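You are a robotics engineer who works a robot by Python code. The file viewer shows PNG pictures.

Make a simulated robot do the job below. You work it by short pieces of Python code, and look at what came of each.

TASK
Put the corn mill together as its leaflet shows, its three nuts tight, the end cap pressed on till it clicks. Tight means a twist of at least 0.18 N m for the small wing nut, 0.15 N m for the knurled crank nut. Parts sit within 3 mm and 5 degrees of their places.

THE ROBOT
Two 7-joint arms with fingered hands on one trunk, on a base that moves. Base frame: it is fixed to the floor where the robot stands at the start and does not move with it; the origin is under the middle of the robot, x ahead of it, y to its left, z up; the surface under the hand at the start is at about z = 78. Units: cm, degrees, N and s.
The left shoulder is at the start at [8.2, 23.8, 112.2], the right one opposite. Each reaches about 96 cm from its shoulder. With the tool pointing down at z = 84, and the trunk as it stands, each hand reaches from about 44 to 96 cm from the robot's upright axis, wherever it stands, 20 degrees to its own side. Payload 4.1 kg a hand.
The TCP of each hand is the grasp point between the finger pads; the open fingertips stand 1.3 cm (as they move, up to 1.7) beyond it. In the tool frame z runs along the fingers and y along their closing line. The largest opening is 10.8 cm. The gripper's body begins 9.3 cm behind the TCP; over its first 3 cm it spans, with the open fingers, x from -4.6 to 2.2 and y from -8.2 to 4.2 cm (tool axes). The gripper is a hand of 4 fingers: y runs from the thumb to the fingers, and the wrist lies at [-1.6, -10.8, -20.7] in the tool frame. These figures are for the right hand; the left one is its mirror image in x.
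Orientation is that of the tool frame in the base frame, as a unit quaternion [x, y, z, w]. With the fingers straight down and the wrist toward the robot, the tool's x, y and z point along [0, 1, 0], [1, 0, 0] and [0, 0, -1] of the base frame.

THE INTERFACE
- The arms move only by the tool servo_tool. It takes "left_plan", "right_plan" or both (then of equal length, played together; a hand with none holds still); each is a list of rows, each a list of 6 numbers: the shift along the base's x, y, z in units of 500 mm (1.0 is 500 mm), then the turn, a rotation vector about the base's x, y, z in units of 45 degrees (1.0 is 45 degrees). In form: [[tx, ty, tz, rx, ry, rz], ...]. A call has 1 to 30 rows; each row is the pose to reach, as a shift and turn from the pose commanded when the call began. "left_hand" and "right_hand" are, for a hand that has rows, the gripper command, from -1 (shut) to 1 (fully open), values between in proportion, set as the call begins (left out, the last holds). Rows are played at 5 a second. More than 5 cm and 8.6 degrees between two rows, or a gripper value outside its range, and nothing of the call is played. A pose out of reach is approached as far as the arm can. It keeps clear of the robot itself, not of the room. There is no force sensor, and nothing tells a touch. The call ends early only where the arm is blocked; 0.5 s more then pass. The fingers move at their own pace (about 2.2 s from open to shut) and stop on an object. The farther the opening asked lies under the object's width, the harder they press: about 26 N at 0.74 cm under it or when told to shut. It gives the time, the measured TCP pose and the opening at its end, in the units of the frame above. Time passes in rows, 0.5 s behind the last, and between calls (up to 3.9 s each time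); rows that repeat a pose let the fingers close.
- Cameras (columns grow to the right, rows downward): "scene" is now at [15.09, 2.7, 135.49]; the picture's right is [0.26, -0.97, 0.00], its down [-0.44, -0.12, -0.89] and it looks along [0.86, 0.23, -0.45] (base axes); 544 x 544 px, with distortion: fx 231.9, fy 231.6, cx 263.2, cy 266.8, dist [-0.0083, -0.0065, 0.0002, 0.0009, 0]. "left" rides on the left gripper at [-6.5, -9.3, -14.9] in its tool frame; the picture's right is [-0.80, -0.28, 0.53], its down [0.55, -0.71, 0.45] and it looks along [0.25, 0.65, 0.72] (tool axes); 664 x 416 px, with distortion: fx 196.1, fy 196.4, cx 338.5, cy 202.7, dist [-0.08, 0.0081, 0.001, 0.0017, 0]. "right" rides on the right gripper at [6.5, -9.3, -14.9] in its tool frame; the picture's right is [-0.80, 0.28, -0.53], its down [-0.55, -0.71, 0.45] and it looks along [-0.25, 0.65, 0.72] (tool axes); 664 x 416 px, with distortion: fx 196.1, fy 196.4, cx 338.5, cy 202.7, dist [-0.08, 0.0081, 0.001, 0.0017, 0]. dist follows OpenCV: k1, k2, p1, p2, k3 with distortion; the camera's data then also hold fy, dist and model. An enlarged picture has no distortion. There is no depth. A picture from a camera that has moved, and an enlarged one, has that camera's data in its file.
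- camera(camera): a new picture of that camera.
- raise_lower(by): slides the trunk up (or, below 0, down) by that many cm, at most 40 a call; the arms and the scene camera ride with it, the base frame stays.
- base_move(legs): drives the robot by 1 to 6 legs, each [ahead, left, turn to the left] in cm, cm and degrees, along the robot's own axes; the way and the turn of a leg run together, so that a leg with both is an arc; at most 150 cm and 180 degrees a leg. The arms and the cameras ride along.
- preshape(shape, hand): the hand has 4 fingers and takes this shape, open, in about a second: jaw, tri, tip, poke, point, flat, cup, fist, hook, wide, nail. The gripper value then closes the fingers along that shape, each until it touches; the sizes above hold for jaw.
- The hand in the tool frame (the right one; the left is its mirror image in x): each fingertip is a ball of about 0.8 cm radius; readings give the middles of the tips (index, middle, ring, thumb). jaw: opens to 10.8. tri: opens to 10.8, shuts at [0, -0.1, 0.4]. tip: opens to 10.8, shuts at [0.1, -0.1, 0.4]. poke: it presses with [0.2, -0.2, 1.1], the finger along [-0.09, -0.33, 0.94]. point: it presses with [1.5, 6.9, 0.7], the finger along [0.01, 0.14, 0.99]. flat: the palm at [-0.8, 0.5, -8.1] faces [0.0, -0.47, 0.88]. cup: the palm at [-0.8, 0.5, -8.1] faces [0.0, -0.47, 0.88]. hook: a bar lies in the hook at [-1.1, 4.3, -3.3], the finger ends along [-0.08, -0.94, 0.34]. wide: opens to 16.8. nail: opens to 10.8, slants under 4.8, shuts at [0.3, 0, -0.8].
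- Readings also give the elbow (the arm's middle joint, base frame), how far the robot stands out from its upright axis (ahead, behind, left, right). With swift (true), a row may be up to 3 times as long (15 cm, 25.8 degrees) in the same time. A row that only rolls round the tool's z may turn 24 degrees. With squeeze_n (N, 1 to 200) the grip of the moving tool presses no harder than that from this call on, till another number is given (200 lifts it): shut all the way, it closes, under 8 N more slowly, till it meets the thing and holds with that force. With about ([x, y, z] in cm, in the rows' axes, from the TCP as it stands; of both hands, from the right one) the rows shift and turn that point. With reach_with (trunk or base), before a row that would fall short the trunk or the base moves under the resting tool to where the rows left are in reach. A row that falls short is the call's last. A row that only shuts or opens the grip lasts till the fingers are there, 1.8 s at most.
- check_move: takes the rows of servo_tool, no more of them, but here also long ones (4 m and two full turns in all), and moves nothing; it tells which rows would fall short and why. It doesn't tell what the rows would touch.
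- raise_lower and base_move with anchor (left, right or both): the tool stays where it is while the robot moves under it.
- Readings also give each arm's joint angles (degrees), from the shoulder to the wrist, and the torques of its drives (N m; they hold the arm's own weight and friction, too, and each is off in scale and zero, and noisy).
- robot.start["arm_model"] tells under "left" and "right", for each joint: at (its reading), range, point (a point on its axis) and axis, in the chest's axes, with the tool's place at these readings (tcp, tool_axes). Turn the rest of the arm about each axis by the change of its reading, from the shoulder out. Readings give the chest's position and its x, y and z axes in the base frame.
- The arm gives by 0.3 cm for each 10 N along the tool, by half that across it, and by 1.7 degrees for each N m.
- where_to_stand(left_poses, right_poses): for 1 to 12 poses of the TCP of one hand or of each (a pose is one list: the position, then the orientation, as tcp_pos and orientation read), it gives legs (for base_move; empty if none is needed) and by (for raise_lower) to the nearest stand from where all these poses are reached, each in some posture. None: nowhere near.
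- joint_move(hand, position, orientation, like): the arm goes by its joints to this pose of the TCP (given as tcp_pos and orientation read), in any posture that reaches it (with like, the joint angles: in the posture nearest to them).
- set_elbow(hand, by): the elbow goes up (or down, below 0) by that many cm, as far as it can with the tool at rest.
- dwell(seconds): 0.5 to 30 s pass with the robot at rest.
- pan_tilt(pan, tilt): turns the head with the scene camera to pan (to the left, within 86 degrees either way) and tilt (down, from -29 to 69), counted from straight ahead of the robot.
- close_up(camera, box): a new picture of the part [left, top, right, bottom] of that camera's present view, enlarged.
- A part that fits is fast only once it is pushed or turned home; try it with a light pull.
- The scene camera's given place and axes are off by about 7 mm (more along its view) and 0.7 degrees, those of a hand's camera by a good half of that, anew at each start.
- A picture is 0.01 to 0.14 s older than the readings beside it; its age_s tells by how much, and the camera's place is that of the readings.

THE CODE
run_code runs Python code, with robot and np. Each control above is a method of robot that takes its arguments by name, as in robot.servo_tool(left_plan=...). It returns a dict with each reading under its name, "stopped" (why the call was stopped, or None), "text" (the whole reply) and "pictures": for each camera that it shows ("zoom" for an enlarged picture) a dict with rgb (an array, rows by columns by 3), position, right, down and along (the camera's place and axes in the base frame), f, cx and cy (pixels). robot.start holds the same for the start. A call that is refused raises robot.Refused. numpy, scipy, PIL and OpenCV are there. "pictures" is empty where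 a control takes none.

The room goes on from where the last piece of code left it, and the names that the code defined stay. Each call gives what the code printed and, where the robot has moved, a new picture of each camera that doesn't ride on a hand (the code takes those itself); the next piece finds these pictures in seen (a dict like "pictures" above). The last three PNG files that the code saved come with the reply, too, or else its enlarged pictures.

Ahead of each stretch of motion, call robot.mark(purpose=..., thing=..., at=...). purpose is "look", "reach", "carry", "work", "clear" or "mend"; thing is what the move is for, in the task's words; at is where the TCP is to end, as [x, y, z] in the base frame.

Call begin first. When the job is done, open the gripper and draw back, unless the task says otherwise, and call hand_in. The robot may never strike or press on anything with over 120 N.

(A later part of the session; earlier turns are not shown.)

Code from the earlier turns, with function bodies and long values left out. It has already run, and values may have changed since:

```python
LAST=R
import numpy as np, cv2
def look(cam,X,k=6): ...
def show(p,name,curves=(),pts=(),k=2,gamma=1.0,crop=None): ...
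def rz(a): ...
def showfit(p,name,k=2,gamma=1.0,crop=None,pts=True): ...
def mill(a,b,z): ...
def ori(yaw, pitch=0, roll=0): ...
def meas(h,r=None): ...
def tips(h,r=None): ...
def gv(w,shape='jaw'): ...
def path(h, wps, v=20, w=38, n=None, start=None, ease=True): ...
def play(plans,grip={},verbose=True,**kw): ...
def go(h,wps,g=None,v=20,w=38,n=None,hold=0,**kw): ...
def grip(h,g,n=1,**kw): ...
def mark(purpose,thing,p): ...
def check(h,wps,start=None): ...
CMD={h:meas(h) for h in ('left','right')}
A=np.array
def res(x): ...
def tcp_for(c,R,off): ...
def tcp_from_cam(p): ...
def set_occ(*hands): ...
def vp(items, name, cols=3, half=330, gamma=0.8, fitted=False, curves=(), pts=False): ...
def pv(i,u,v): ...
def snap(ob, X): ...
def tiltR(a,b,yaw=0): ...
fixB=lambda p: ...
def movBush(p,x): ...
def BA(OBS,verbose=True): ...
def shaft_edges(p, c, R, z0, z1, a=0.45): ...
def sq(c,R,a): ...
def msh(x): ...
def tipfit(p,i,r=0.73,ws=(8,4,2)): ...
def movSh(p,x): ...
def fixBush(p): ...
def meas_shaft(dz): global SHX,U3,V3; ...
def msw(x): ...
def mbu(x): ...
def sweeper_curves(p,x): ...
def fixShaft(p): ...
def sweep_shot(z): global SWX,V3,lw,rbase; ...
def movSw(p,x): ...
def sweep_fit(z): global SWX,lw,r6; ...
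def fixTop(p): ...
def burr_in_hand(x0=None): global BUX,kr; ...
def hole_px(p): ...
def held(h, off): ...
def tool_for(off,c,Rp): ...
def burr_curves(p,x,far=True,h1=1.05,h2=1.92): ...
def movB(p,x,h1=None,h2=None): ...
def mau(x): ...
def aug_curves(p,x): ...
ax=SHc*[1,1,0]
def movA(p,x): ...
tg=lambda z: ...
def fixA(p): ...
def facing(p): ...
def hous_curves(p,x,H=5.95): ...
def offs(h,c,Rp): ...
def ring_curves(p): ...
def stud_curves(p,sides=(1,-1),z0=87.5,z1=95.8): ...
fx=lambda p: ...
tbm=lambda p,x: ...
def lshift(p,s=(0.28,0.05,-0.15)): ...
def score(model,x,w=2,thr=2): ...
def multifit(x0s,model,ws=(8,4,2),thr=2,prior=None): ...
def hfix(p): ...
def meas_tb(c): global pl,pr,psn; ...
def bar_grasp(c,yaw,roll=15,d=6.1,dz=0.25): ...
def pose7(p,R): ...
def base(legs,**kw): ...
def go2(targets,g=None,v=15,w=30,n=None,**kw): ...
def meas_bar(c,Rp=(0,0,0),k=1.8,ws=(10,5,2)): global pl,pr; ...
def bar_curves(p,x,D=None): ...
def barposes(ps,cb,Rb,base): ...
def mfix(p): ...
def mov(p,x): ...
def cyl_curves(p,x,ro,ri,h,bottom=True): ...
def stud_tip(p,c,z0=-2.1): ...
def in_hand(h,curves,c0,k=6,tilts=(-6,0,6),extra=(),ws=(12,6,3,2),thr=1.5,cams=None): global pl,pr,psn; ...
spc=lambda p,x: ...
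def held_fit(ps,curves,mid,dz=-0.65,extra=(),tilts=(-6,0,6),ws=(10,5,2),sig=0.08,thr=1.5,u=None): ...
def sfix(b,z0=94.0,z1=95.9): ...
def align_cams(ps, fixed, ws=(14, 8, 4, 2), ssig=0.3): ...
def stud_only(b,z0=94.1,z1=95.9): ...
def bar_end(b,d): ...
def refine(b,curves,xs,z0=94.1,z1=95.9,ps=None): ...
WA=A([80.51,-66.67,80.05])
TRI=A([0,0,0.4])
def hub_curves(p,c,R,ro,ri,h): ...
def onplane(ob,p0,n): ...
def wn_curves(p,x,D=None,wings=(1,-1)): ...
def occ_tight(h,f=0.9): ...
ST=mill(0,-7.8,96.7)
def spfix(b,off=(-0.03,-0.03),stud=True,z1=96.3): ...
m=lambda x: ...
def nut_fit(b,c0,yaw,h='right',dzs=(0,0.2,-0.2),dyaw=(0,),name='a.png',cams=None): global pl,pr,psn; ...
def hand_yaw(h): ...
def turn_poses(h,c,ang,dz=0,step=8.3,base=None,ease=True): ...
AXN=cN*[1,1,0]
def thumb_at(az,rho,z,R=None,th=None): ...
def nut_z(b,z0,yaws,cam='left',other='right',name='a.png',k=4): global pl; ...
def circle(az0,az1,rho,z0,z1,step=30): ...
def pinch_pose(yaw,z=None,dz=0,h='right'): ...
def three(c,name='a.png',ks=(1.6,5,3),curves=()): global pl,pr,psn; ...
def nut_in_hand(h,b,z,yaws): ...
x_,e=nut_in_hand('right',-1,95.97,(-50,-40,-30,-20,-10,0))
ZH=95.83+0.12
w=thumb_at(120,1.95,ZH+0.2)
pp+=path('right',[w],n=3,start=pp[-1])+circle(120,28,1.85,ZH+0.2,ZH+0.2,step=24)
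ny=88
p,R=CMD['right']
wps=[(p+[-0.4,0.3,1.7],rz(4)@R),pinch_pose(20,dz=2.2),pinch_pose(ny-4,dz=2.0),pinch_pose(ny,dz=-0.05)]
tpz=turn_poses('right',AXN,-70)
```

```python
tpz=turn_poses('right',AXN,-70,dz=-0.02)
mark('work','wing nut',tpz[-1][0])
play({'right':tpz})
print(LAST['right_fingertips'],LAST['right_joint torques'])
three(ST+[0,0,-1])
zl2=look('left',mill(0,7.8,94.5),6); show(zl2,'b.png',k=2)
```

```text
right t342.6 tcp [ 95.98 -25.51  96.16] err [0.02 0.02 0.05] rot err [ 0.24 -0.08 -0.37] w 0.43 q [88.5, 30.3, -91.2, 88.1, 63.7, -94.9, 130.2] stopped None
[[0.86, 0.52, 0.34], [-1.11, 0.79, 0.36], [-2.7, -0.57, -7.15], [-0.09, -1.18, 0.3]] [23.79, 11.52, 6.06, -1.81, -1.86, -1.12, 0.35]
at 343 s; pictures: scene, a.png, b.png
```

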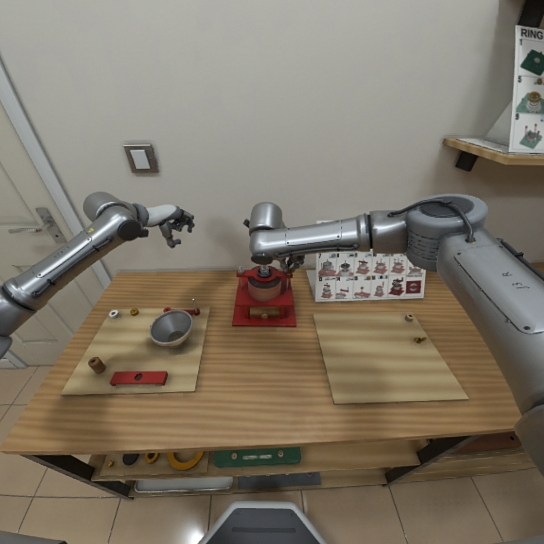

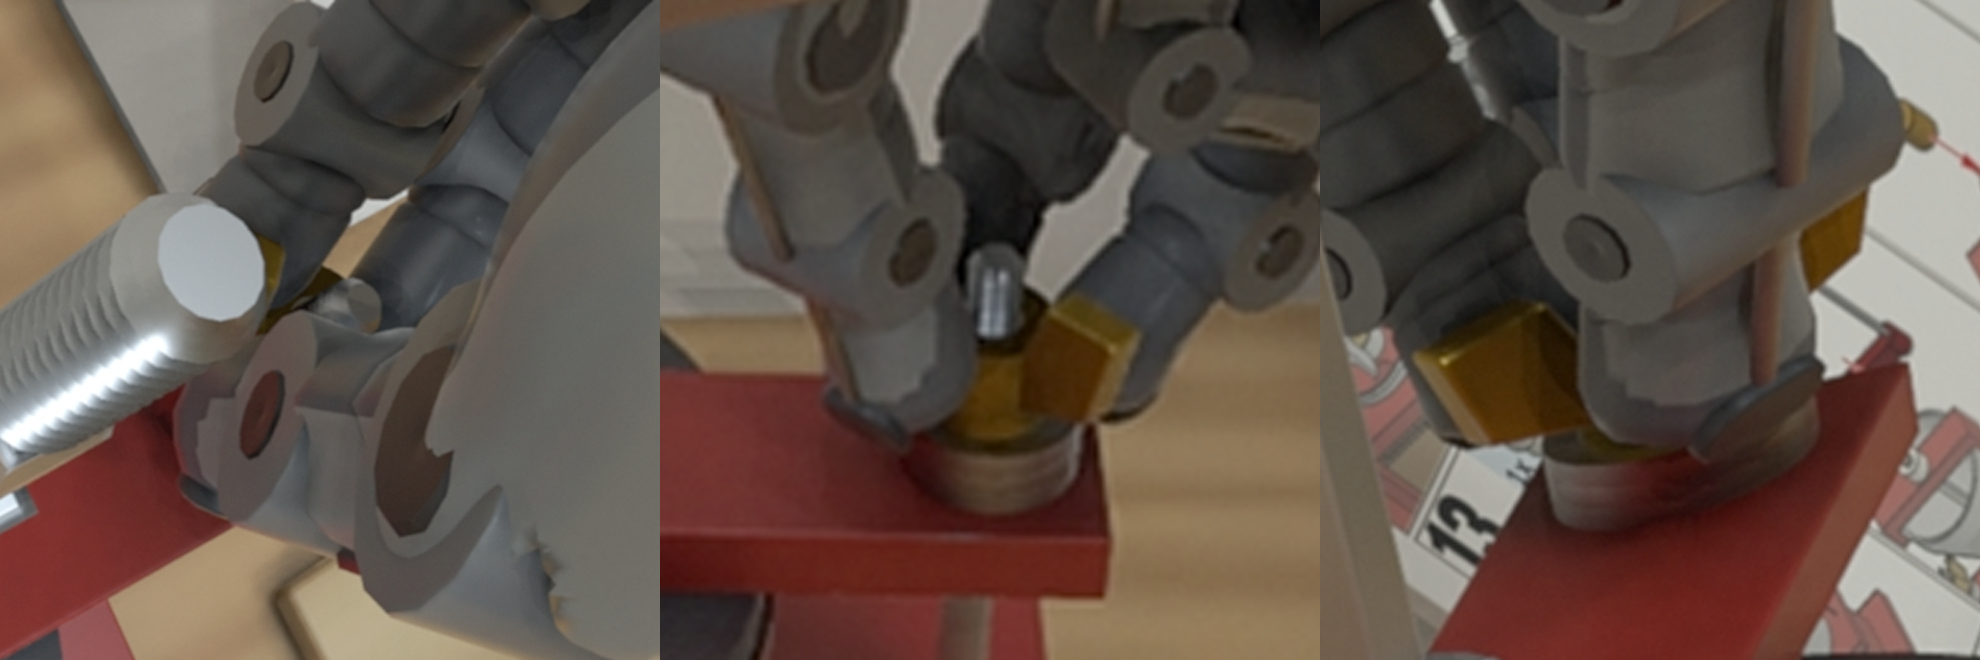

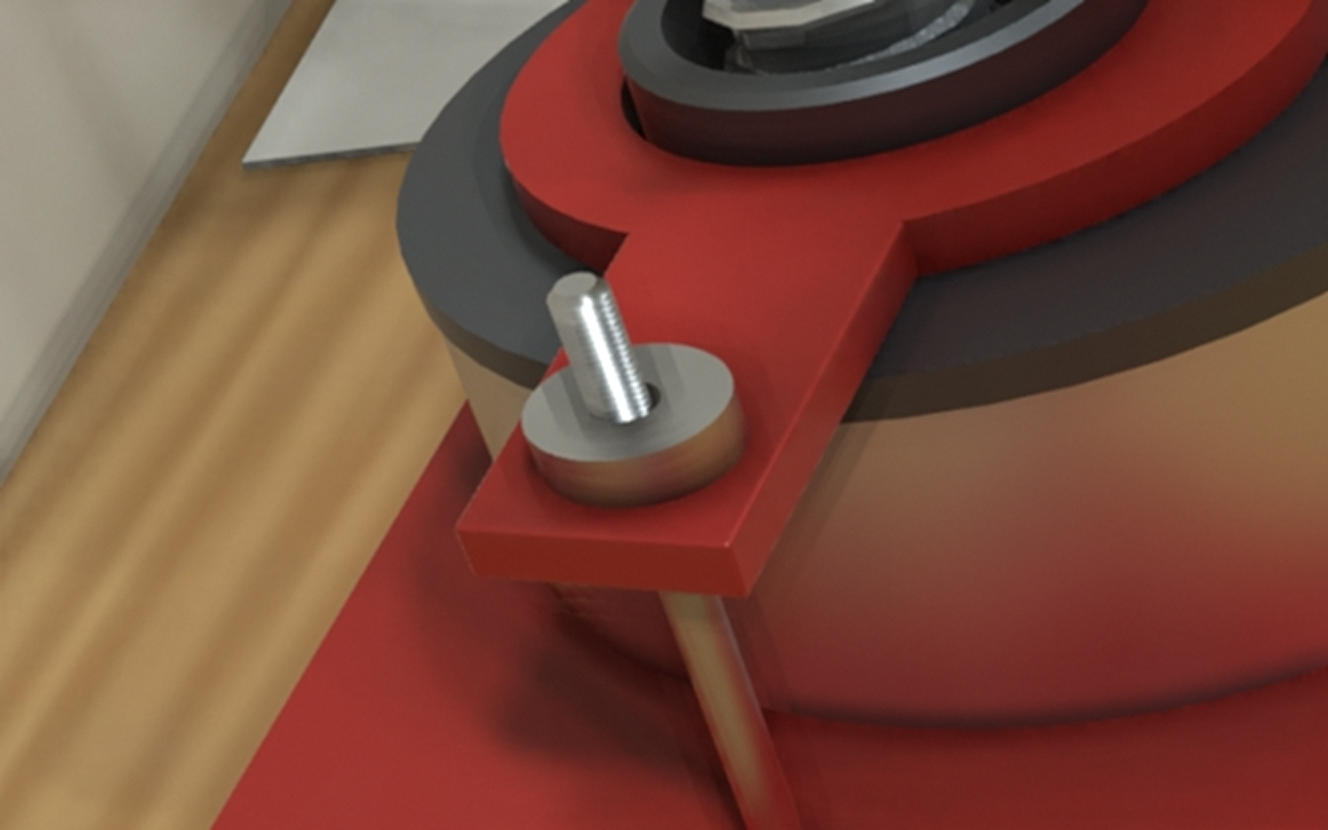

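```python
p,R=CMD['right']; Rc_=R; TH_=A([-0.3,-3.05,0.28]); ZH=95.80+0.12
w=thumb_at(118,1.95,ZH+0.2)
mark('work','wing nut',w[0])
pp=[(p+[0,0,0.05],R),(p+[0,0,0.15],R)]; pp+=path('right',[w],n=3,start=pp[-1])+circle(118,15,1.85,ZH+0.2,ZH+0.2,step=24)
play({'right':pp},{'right':gv(4.6)},squeeze_n=200)
print(LAST['right_fingertips'],tips('right')[3]-AXN,LAST['right_joint torques'])
three(ST+[0,0,-1])
y2=nut_z(-1,95.80,(-110,-100,-90,-80,-70,-60,-50),name='b.png')
```

```text
right t346.6 tcp [ 99.87 -27.13  96.55] err [0.04 0.1  0.15] rot err [ 0.02 -0.11 -0.27] w 4.63 q [88.3, 28.8, -91.8, 78.8, 63.4, -90.9, 123.2] stopped None
[[0.95, 2.95, 0.43], [-0.99, 2.97, 0.28], [-2.8, -0.77, -6.03], [-0.21, -3.24, 0.27]] [ 1.79  0.8  96.28] [24.83, 10.52, 6.02, -2.67, -1.94, -0.41, 0.38]
fit [-0.1   0.15 -0.03] n 80 med px 0.22
fit [  95.85 -109.05] n 108 med px 0.78
bottom above the spacer 0.018 yaw -109.1
at 347 s; pictures: scene, a.png, b.png
```

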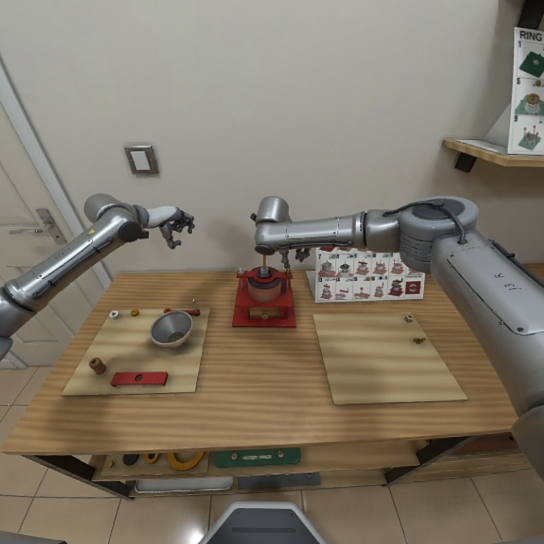

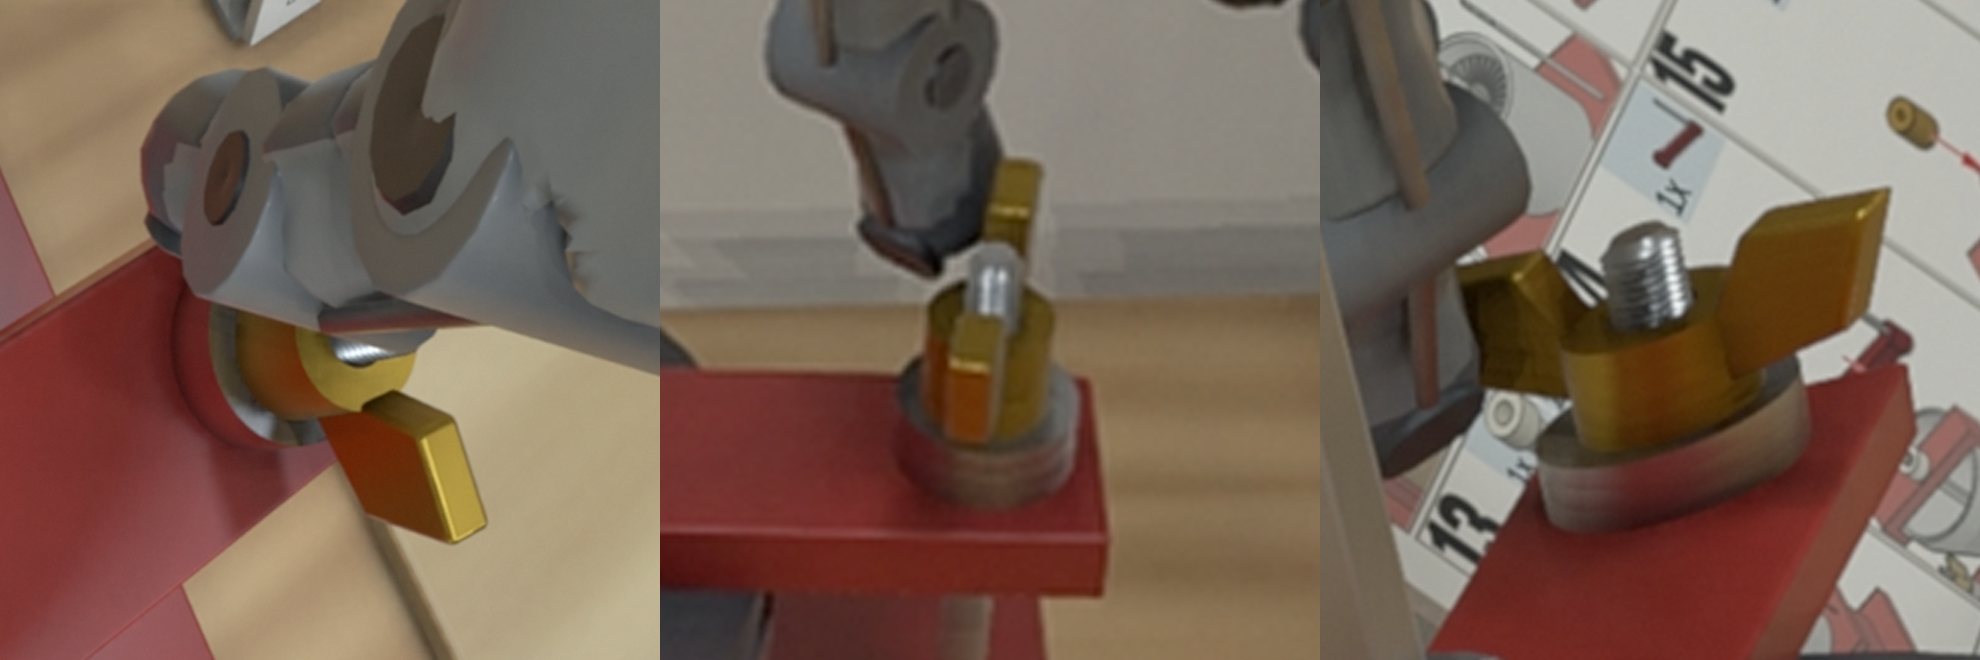

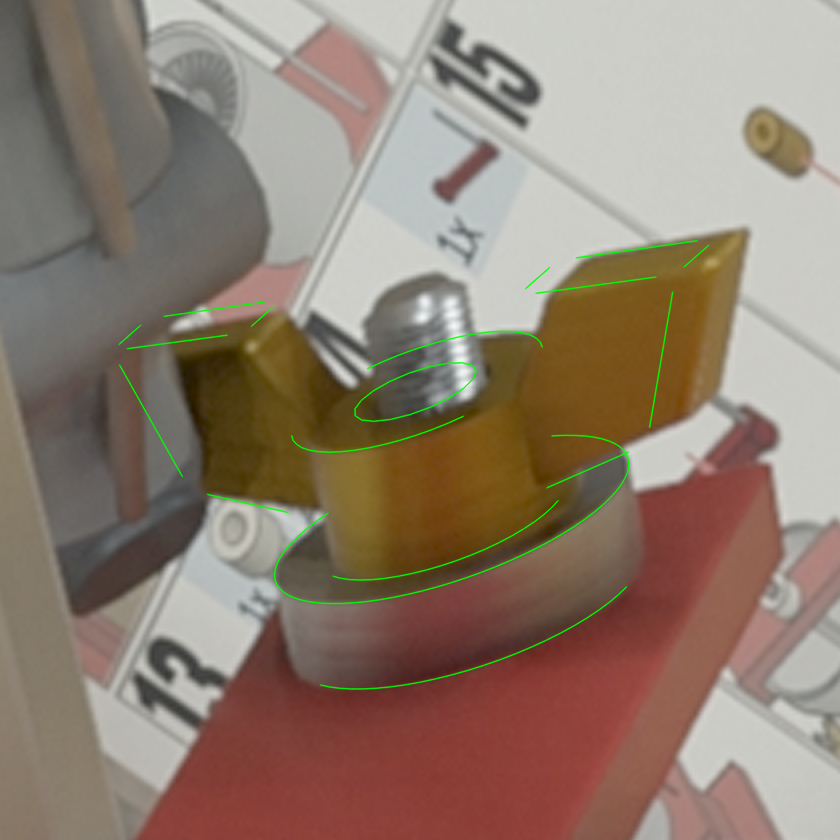

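```python
AZ=15; TH0=A([-0.28,-3.02,0.28])
for i in range(4):
    play({'right':circle(AZ,AZ-70,1.85,ZH+0.2,ZH+0.19,step=24)},verbose=False); AZ-=70
    th=A(LAST['right_fingertips'][3]); q=tips('right')[3]-AXN
    print(AZ,th,'thumb az %.0f rho %.2f'%(np.degrees(np.arctan2(q[1],q[0])),np.hypot(q[0],q[1])),meas('right')[0]-CMD['right'][0],LAST['right_joint torques'])
    if np.linalg.norm((th-TH0)[:2])>0.55 or np.linalg.norm((meas('right')[0]-CMD['right'][0])[:2])>0.35: break
three(ST+[0,0,-1])
```

```text
-55 [-0.19 -2.93  0.29] thumb az -53 rho 2.13 [ 0.05 -0.16 -0.01] [23.98, 8.92, 6.48, -1.64, -1.09, -0.47, 0.12]
-125 [-0.29 -3.07  0.29] thumb az -122 rho 2.01 [-0.02 -0.22  0.17] [22.99, 7.07, 7.62, -1.19, -0.8, 0.47, 0.2]
-195 [-0.29 -3.52  0.32] thumb az 160 rho 2.29 [-0.1  -0.09  0.07] [24.9, 7.41, 8.01, -2.01, -2.01, 0.57, 0.46]
-265 [-0.27 -3.26  0.31] thumb az 101 rho 2.10 [-0.12  0.04  0.13] [24.55, 10.99, 6.9, -1.8, -2.14, -0.07, 0.55]
at 353 s; pictures: scene, a.png
```

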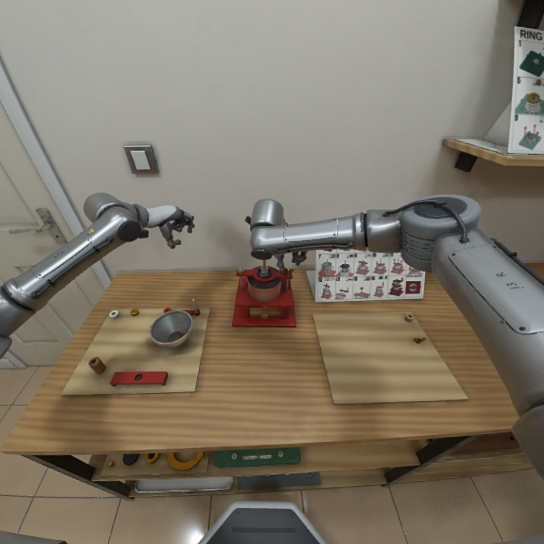

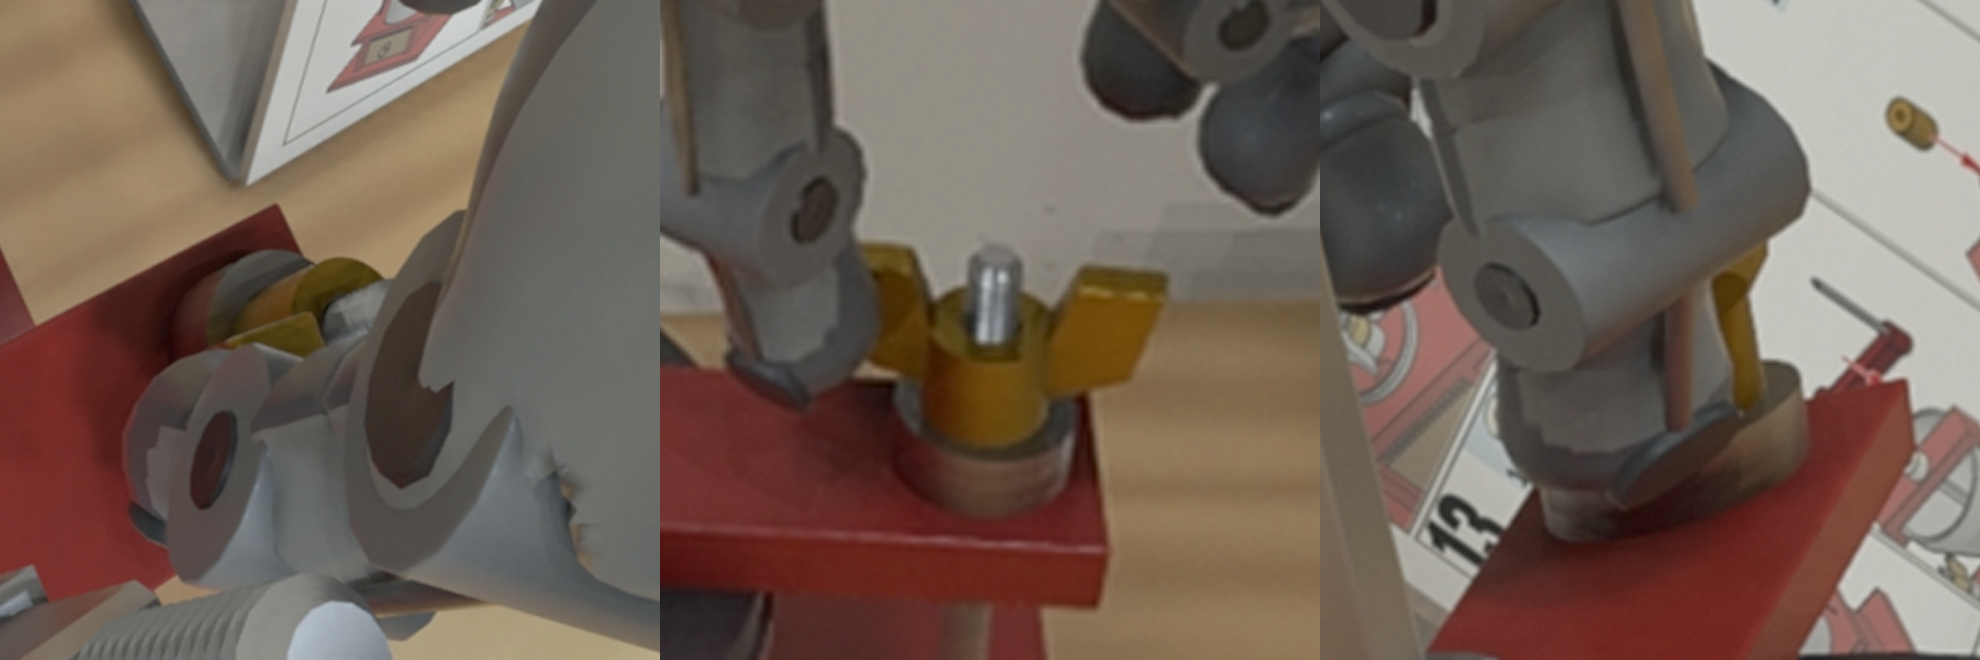

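```python
ms=look('scene',ax+[0,0,93],6); ml=look('left',ax+[0,0,94],3); zl3=look('left',mill(0,7.8,94.5),6)
show(ms,'a.png',k=2); show(ml,'b.png',k=2); show(zl3,'c.png',k=2)
```

```text
at 353 s; pictures: a.png, b.png, c.png
```

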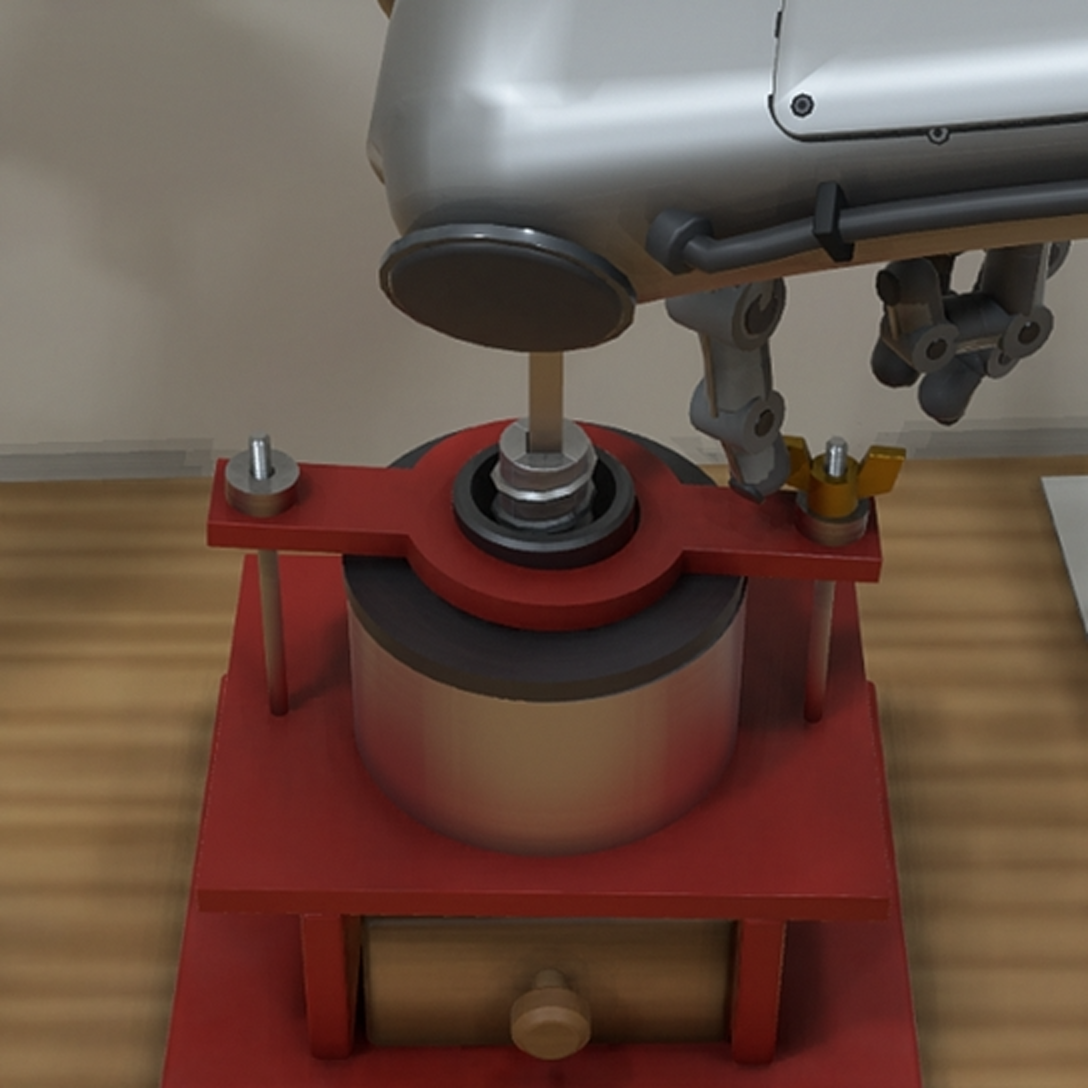

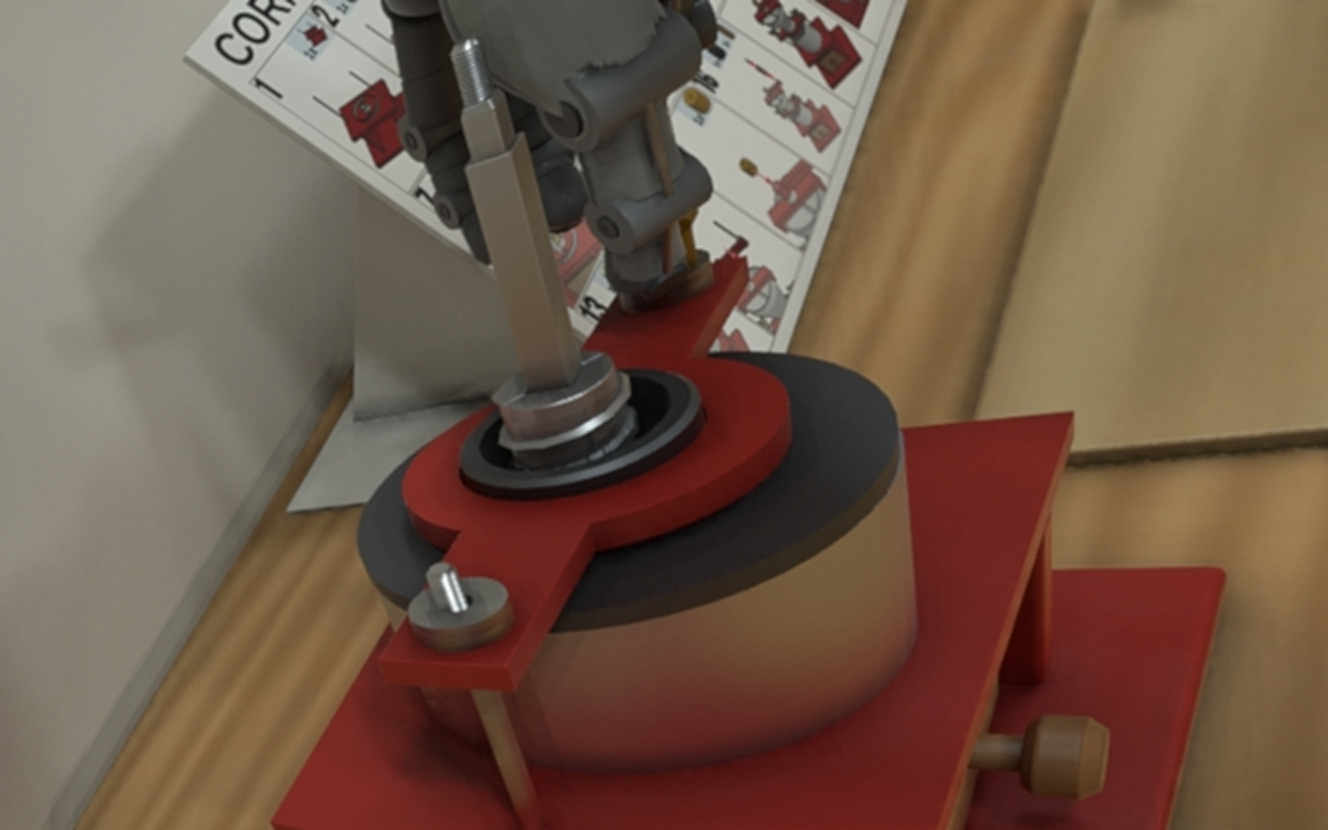

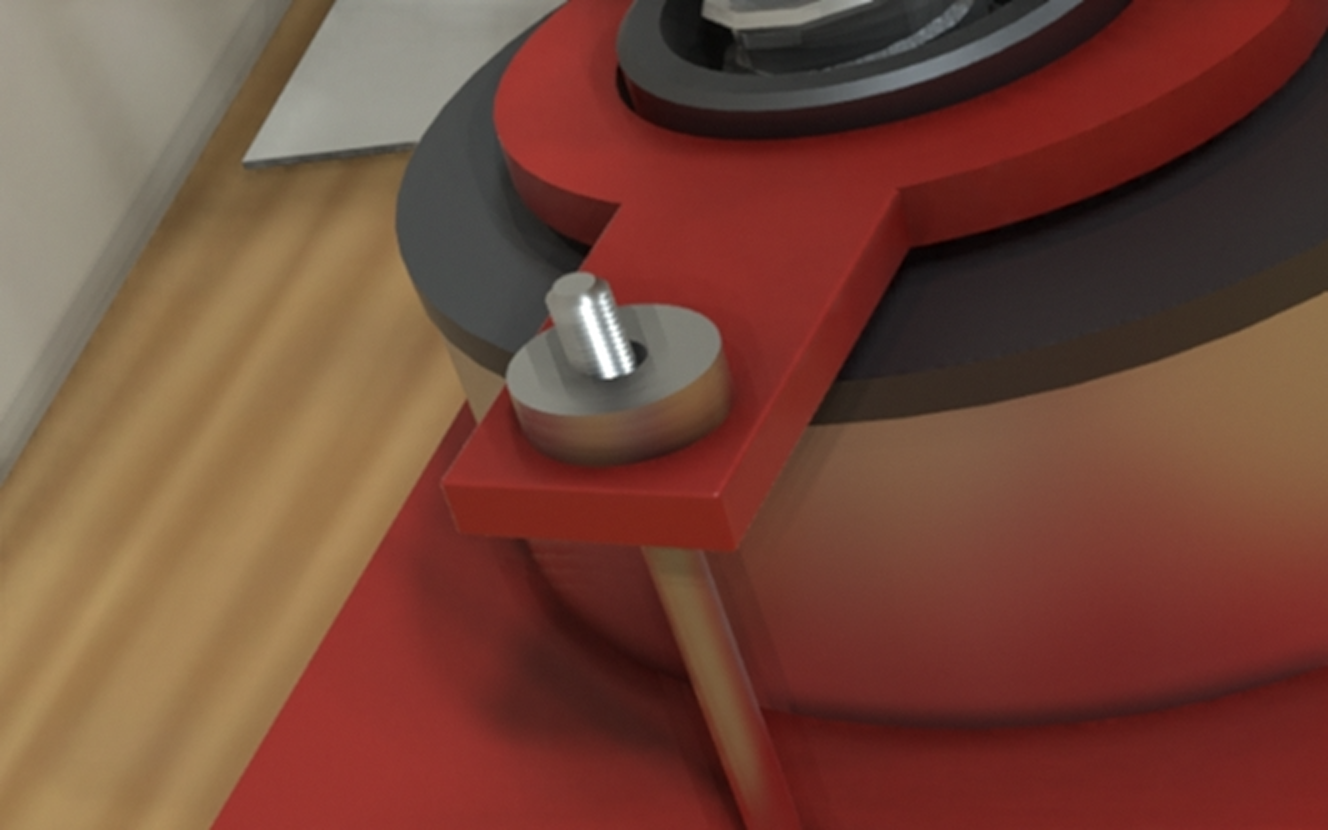

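```python
pp=circle(95,510,1.85,ZH+0.19,ZH+0.25,step=30)+[thumb_at(500,2.0,ZH+0.5)]
mark('mend','wing nut',pp[-1][0])
play({'right':pp})
print(LAST['right_fingertips'][3])
three(ST+[0,0,-1])
zl4=look('left',mill(0,7.8,94.5),6); show(zl4,'c.png',k=2)
```

```text
right t356.8 tcp [ 96.41 -26.45  96.69] err [-0.09 -0.03 -0.01] rot err [ 0.02 -0.11 -0.17] w 4.85 q [89.3, 31.3, -92.0, 87.8, 64.4, -93.9, 129.0] stopped None
[-0.31, -3.51, 0.3]
at 357 s; pictures: scene, a.png, c.png
```

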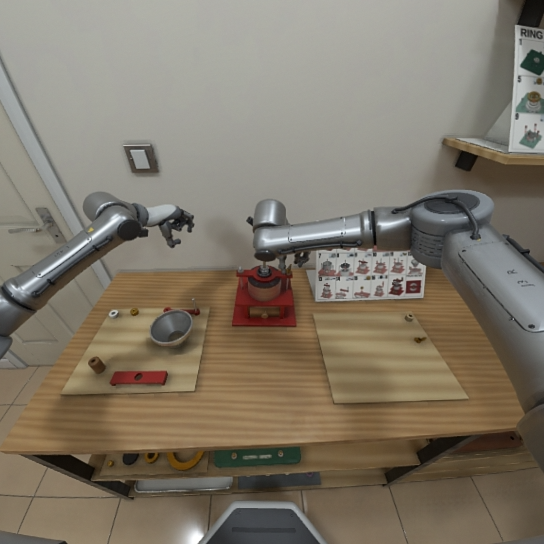

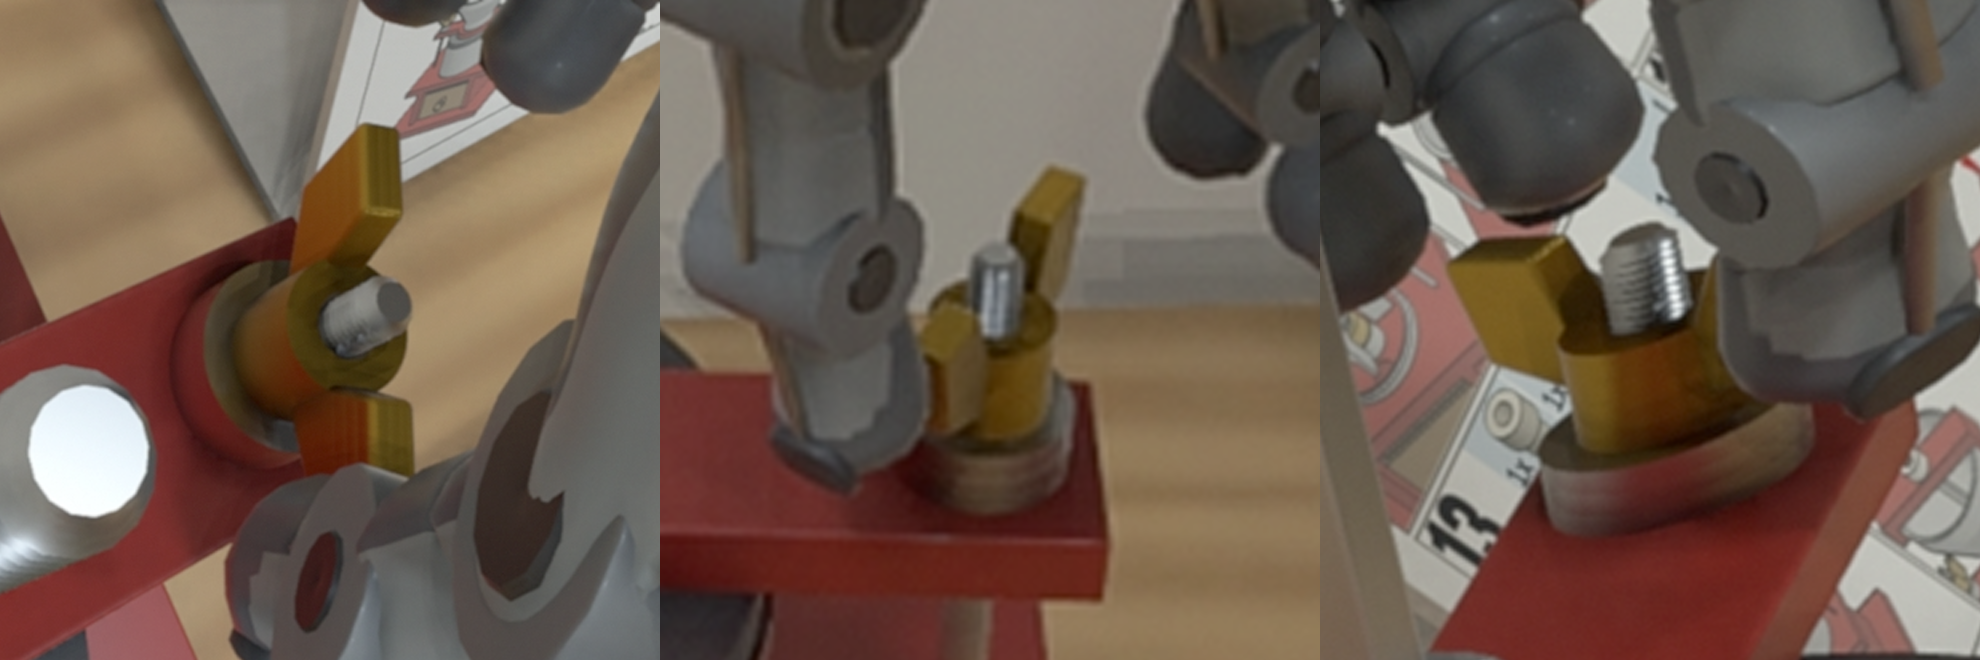

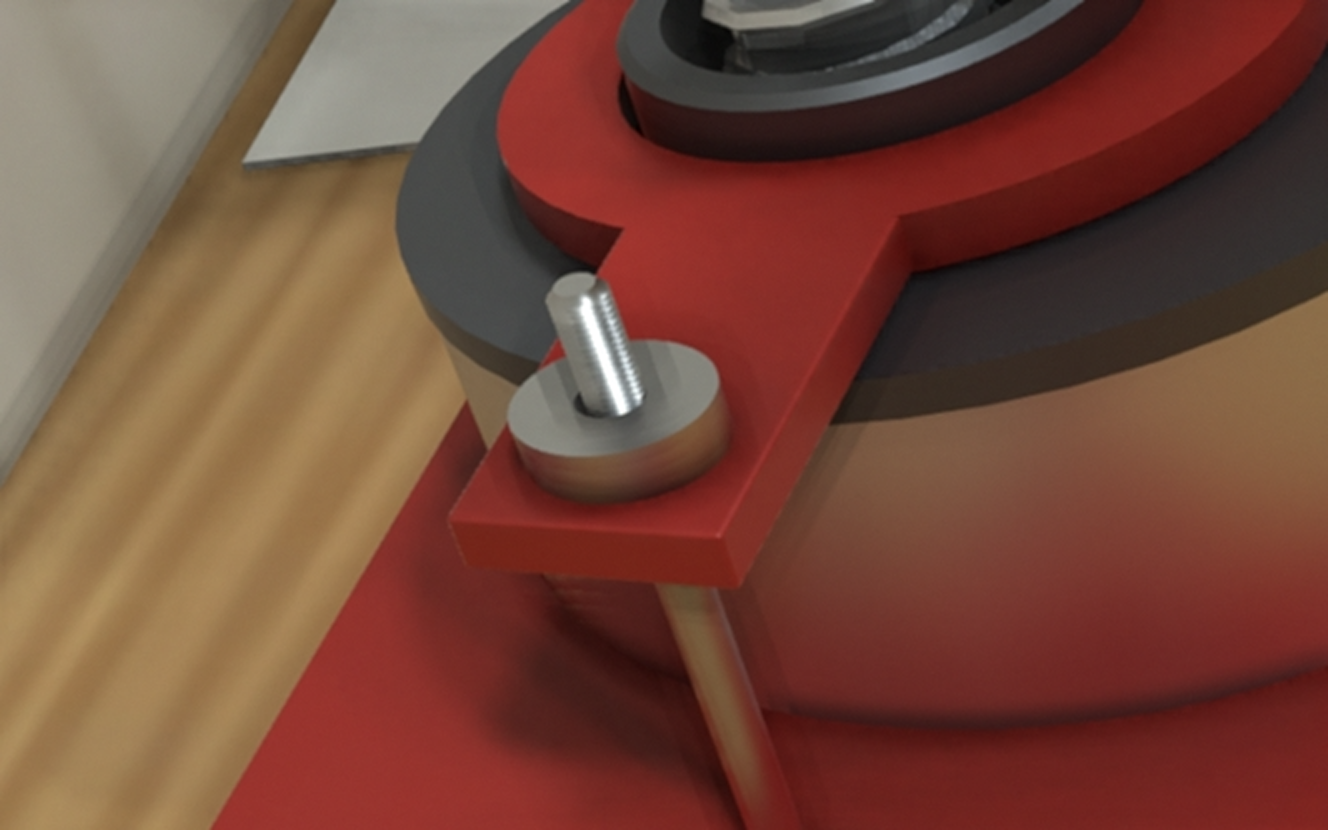

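```python
AXR=AXN.copy(); ZR=ZH
p,R=CMD['right']
Rw=ori(1,0,0); hov=tcp_for(WA+[0,0,2.6],Rw,TRI)
wr=[(p+[-0.3,0,2.6],R),(p+[-4,-8,4],rz(8)@R),(hov+[0.5,7,5],rz(-8)@Rw),(hov,Rw)]
r1=check('right',wr)
if 'every row' in r1['text']:
    mark('reach','wing nut',hov)
    go('right',wr,g=gv(3.6),v=20,w=38)
    pr=look('right',WA,6); psn=look('scene',WA,6)
    set_occ('right')
    y2=multifit([[80.45+a,-66.7+b,1] for a in (-.15,.15) for b in (-.15,.15)],lambda y:[(pr,c) for c in wn_curves(pr,[y[0],y[1],79.96,0,0,y[2]])],ws=(10,5,2),thr=1.5)
    showfit(pr,'a.png',gamma=0.7,pts=False)
    mill_s=look('scene',ax+[0,0,93],6); mill_l=look('left',ax+[0,0,94],3)
    vp([(mill_s,ax+[0,0,94],1.8),(mill_l,ax+[0,0,94],2)],'b.png',cols=2,half=420)
```

```text
5 rows: every row is in reach
right fingertips at the last pose, as now bent (base frame): [[101.8, -30.3, 82.7], [102.5, -32.2, 82.7], [99.7, -35.2, 89.1], [96.2, -34.0, 82.8]]
right t360.6 tcp [ 80.33 -66.67  83.12] err [-0.18 -0.    0.07] rot err [ 0.12  0.22 -0.17] w 3.4 q [56.0, 88.2, -100.4, 106.5, 18.4, -21.5, 87.8] stopped None
fit [ 80.51 -66.72   1.1 ] n 146 med px 0.31
at 361 s; pictures: scene, a.png, b.png
```

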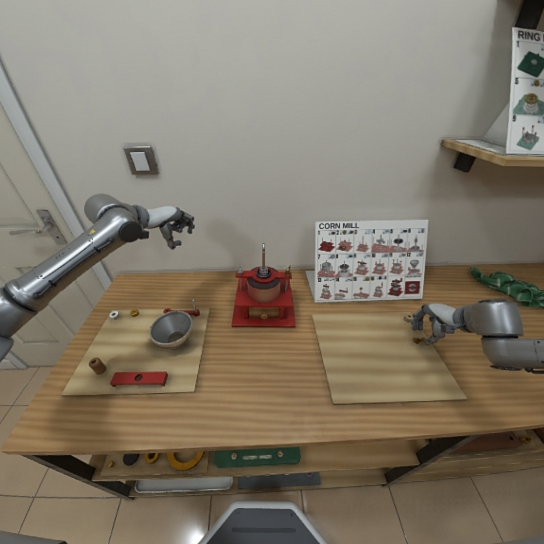

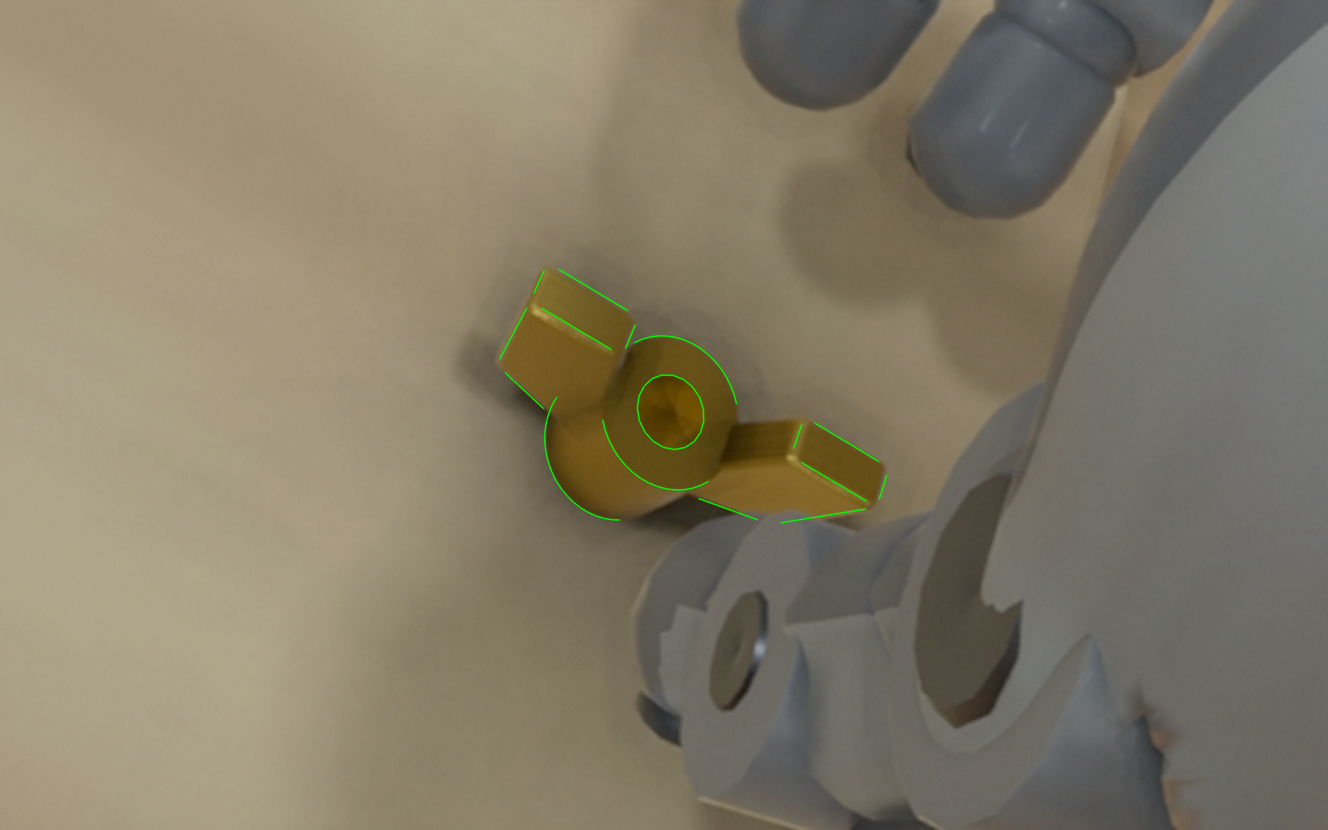

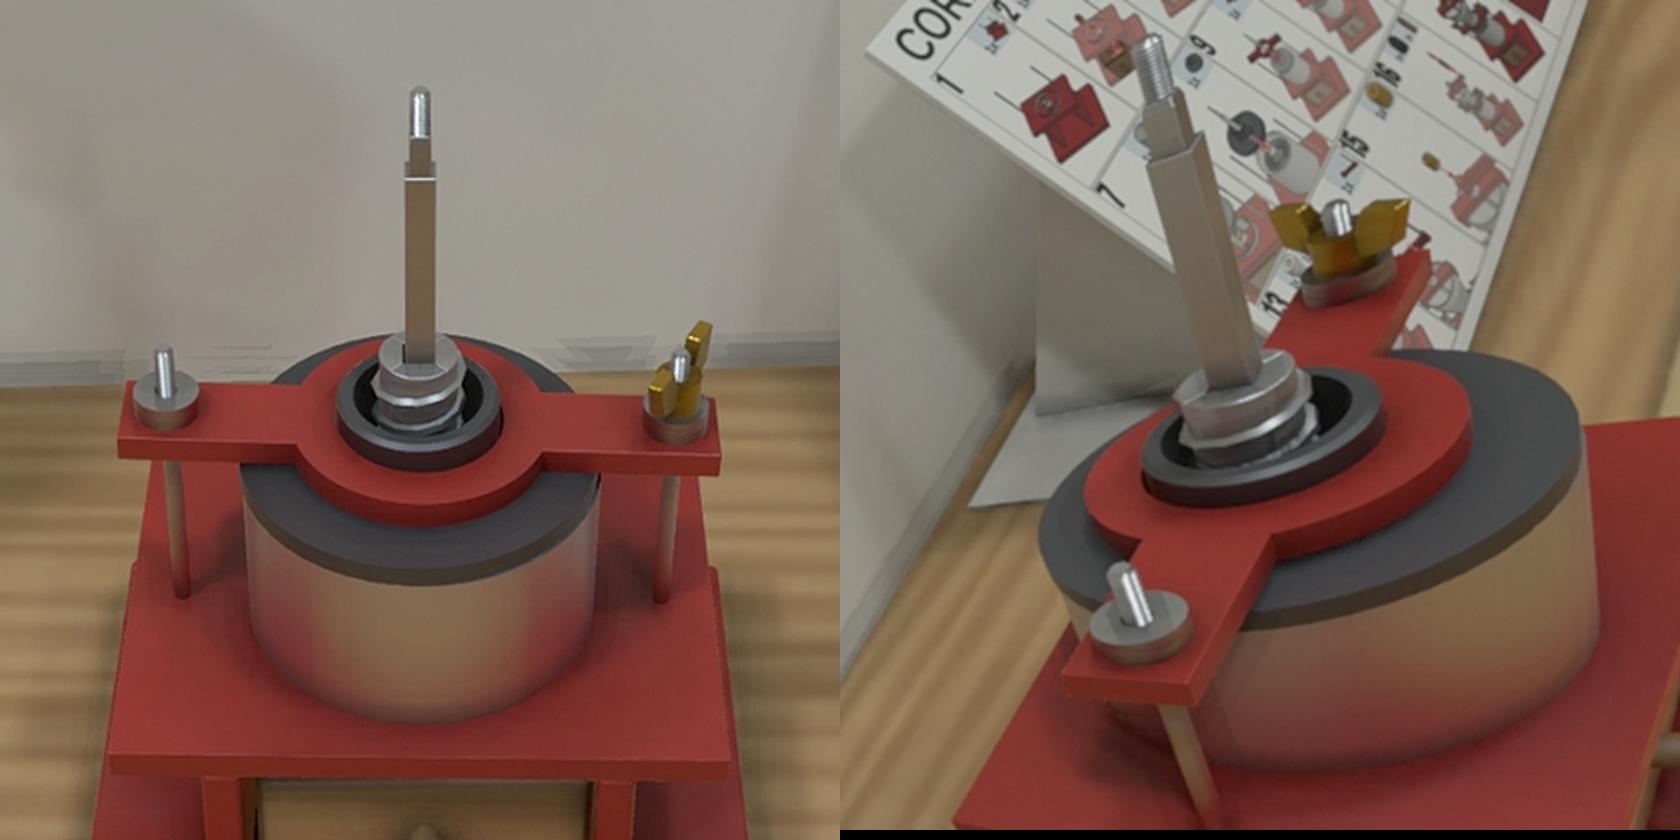

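```python
tp,Rc=tcp_from_cam(pr); p,R=CMD['right']; Rw=ori(1.1,0,0)
d=A([y2[0],y2[1],79.75])-(tp+Rw@A([-0.02,-0.1,0.4])); print(d)
mark('reach','wing nut',p+d)
go('right',[(p+d*[1,1,0.3],Rw),(p+d,Rw)],n=4)
grip('right',-1,squeeze_n=9)
print(LAST['right_fingertips'])
p,R=CMD['right']
mark('carry','wing nut',p+[0,0,4])
play({'right':[(p+[0,0,z],R) for z in (0.5,1.2,2,2.8,3.6,4.2)]})
c0=A([y2[0],y2[1],79.96+4.2])
pr=look('right',c0,6); psn=look('scene',c0,6)
print(LAST['right_fingertips'])
occ_tight('right')
tp,Rc=tcp_from_cam(pr); c0=tp+Rc@A([0,-0.02,0.16])
x0=A([*c0,0,0,0])
xw=multifit([x0+[0,0,0,a,b,g] for a in (-3,3) for b in (-4,4) for g in (-3,3)],lambda x:[(pr,c) for c in wn_curves(pr,x)],ws=(8,4,2),thr=1.5,prior=lambda x:[(x[2]-c0[2])/0.02])
offW=(Rc.T@(xw[:3]-tp),Rc.T@tiltR(*xw[3:]))
print(offW[0])
vp([(pr,c0,2),(psn,c0,5)],'a.png',cols=2,half=400,gamma=0.6,fitted=True)
```

```text
[ 0.06 -0.05 -2.92]
right t361.9 tcp [ 80.5  -66.76  80.29] err [-0.07 -0.04  0.16] rot err [ 0.12  0.22 -0.27] w 3.4 q [50.9, 85.2, -97.1, 102.7, 14.3, -20.6, 90.4] stopped None
right t363.4 tcp [ 80.48 -66.77  80.28] err [-0.09 -0.05  0.15] rot err [ 0.12  0.22 -0.27] w 0.42 q [50.8, 85.2, -97.1, 102.7, 14.3, -20.6, 90.4] stopped None
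[[1.02, 0.58, 0.61], [-0.94, 0.78, 0.4], [-2.69, -0.69, -6.02], [-0.02, -1.46, 0.31]]
right t365.1 tcp [ 80.6  -66.77  84.31] err [ 0.03 -0.05 -0.02] rot err [ 0.19  0.13 -0.27] w 0.32 q [59.3, 89.2, -102.9, 107.6, 20.2, -21.5, 86.9] stopped None
[[0.87, 0.76, 0.49], [-1.01, 0.77, 0.39], [-2.72, -0.35, -7.06], [0.01, -1.42, 0.3]]
fit [ 80.55 -66.84  84.1   -1.88   0.35   3.53] n 75 med px 0.57
[-0.09 -0.11  0.17]
at 365 s; pictures: scene, a.png
```

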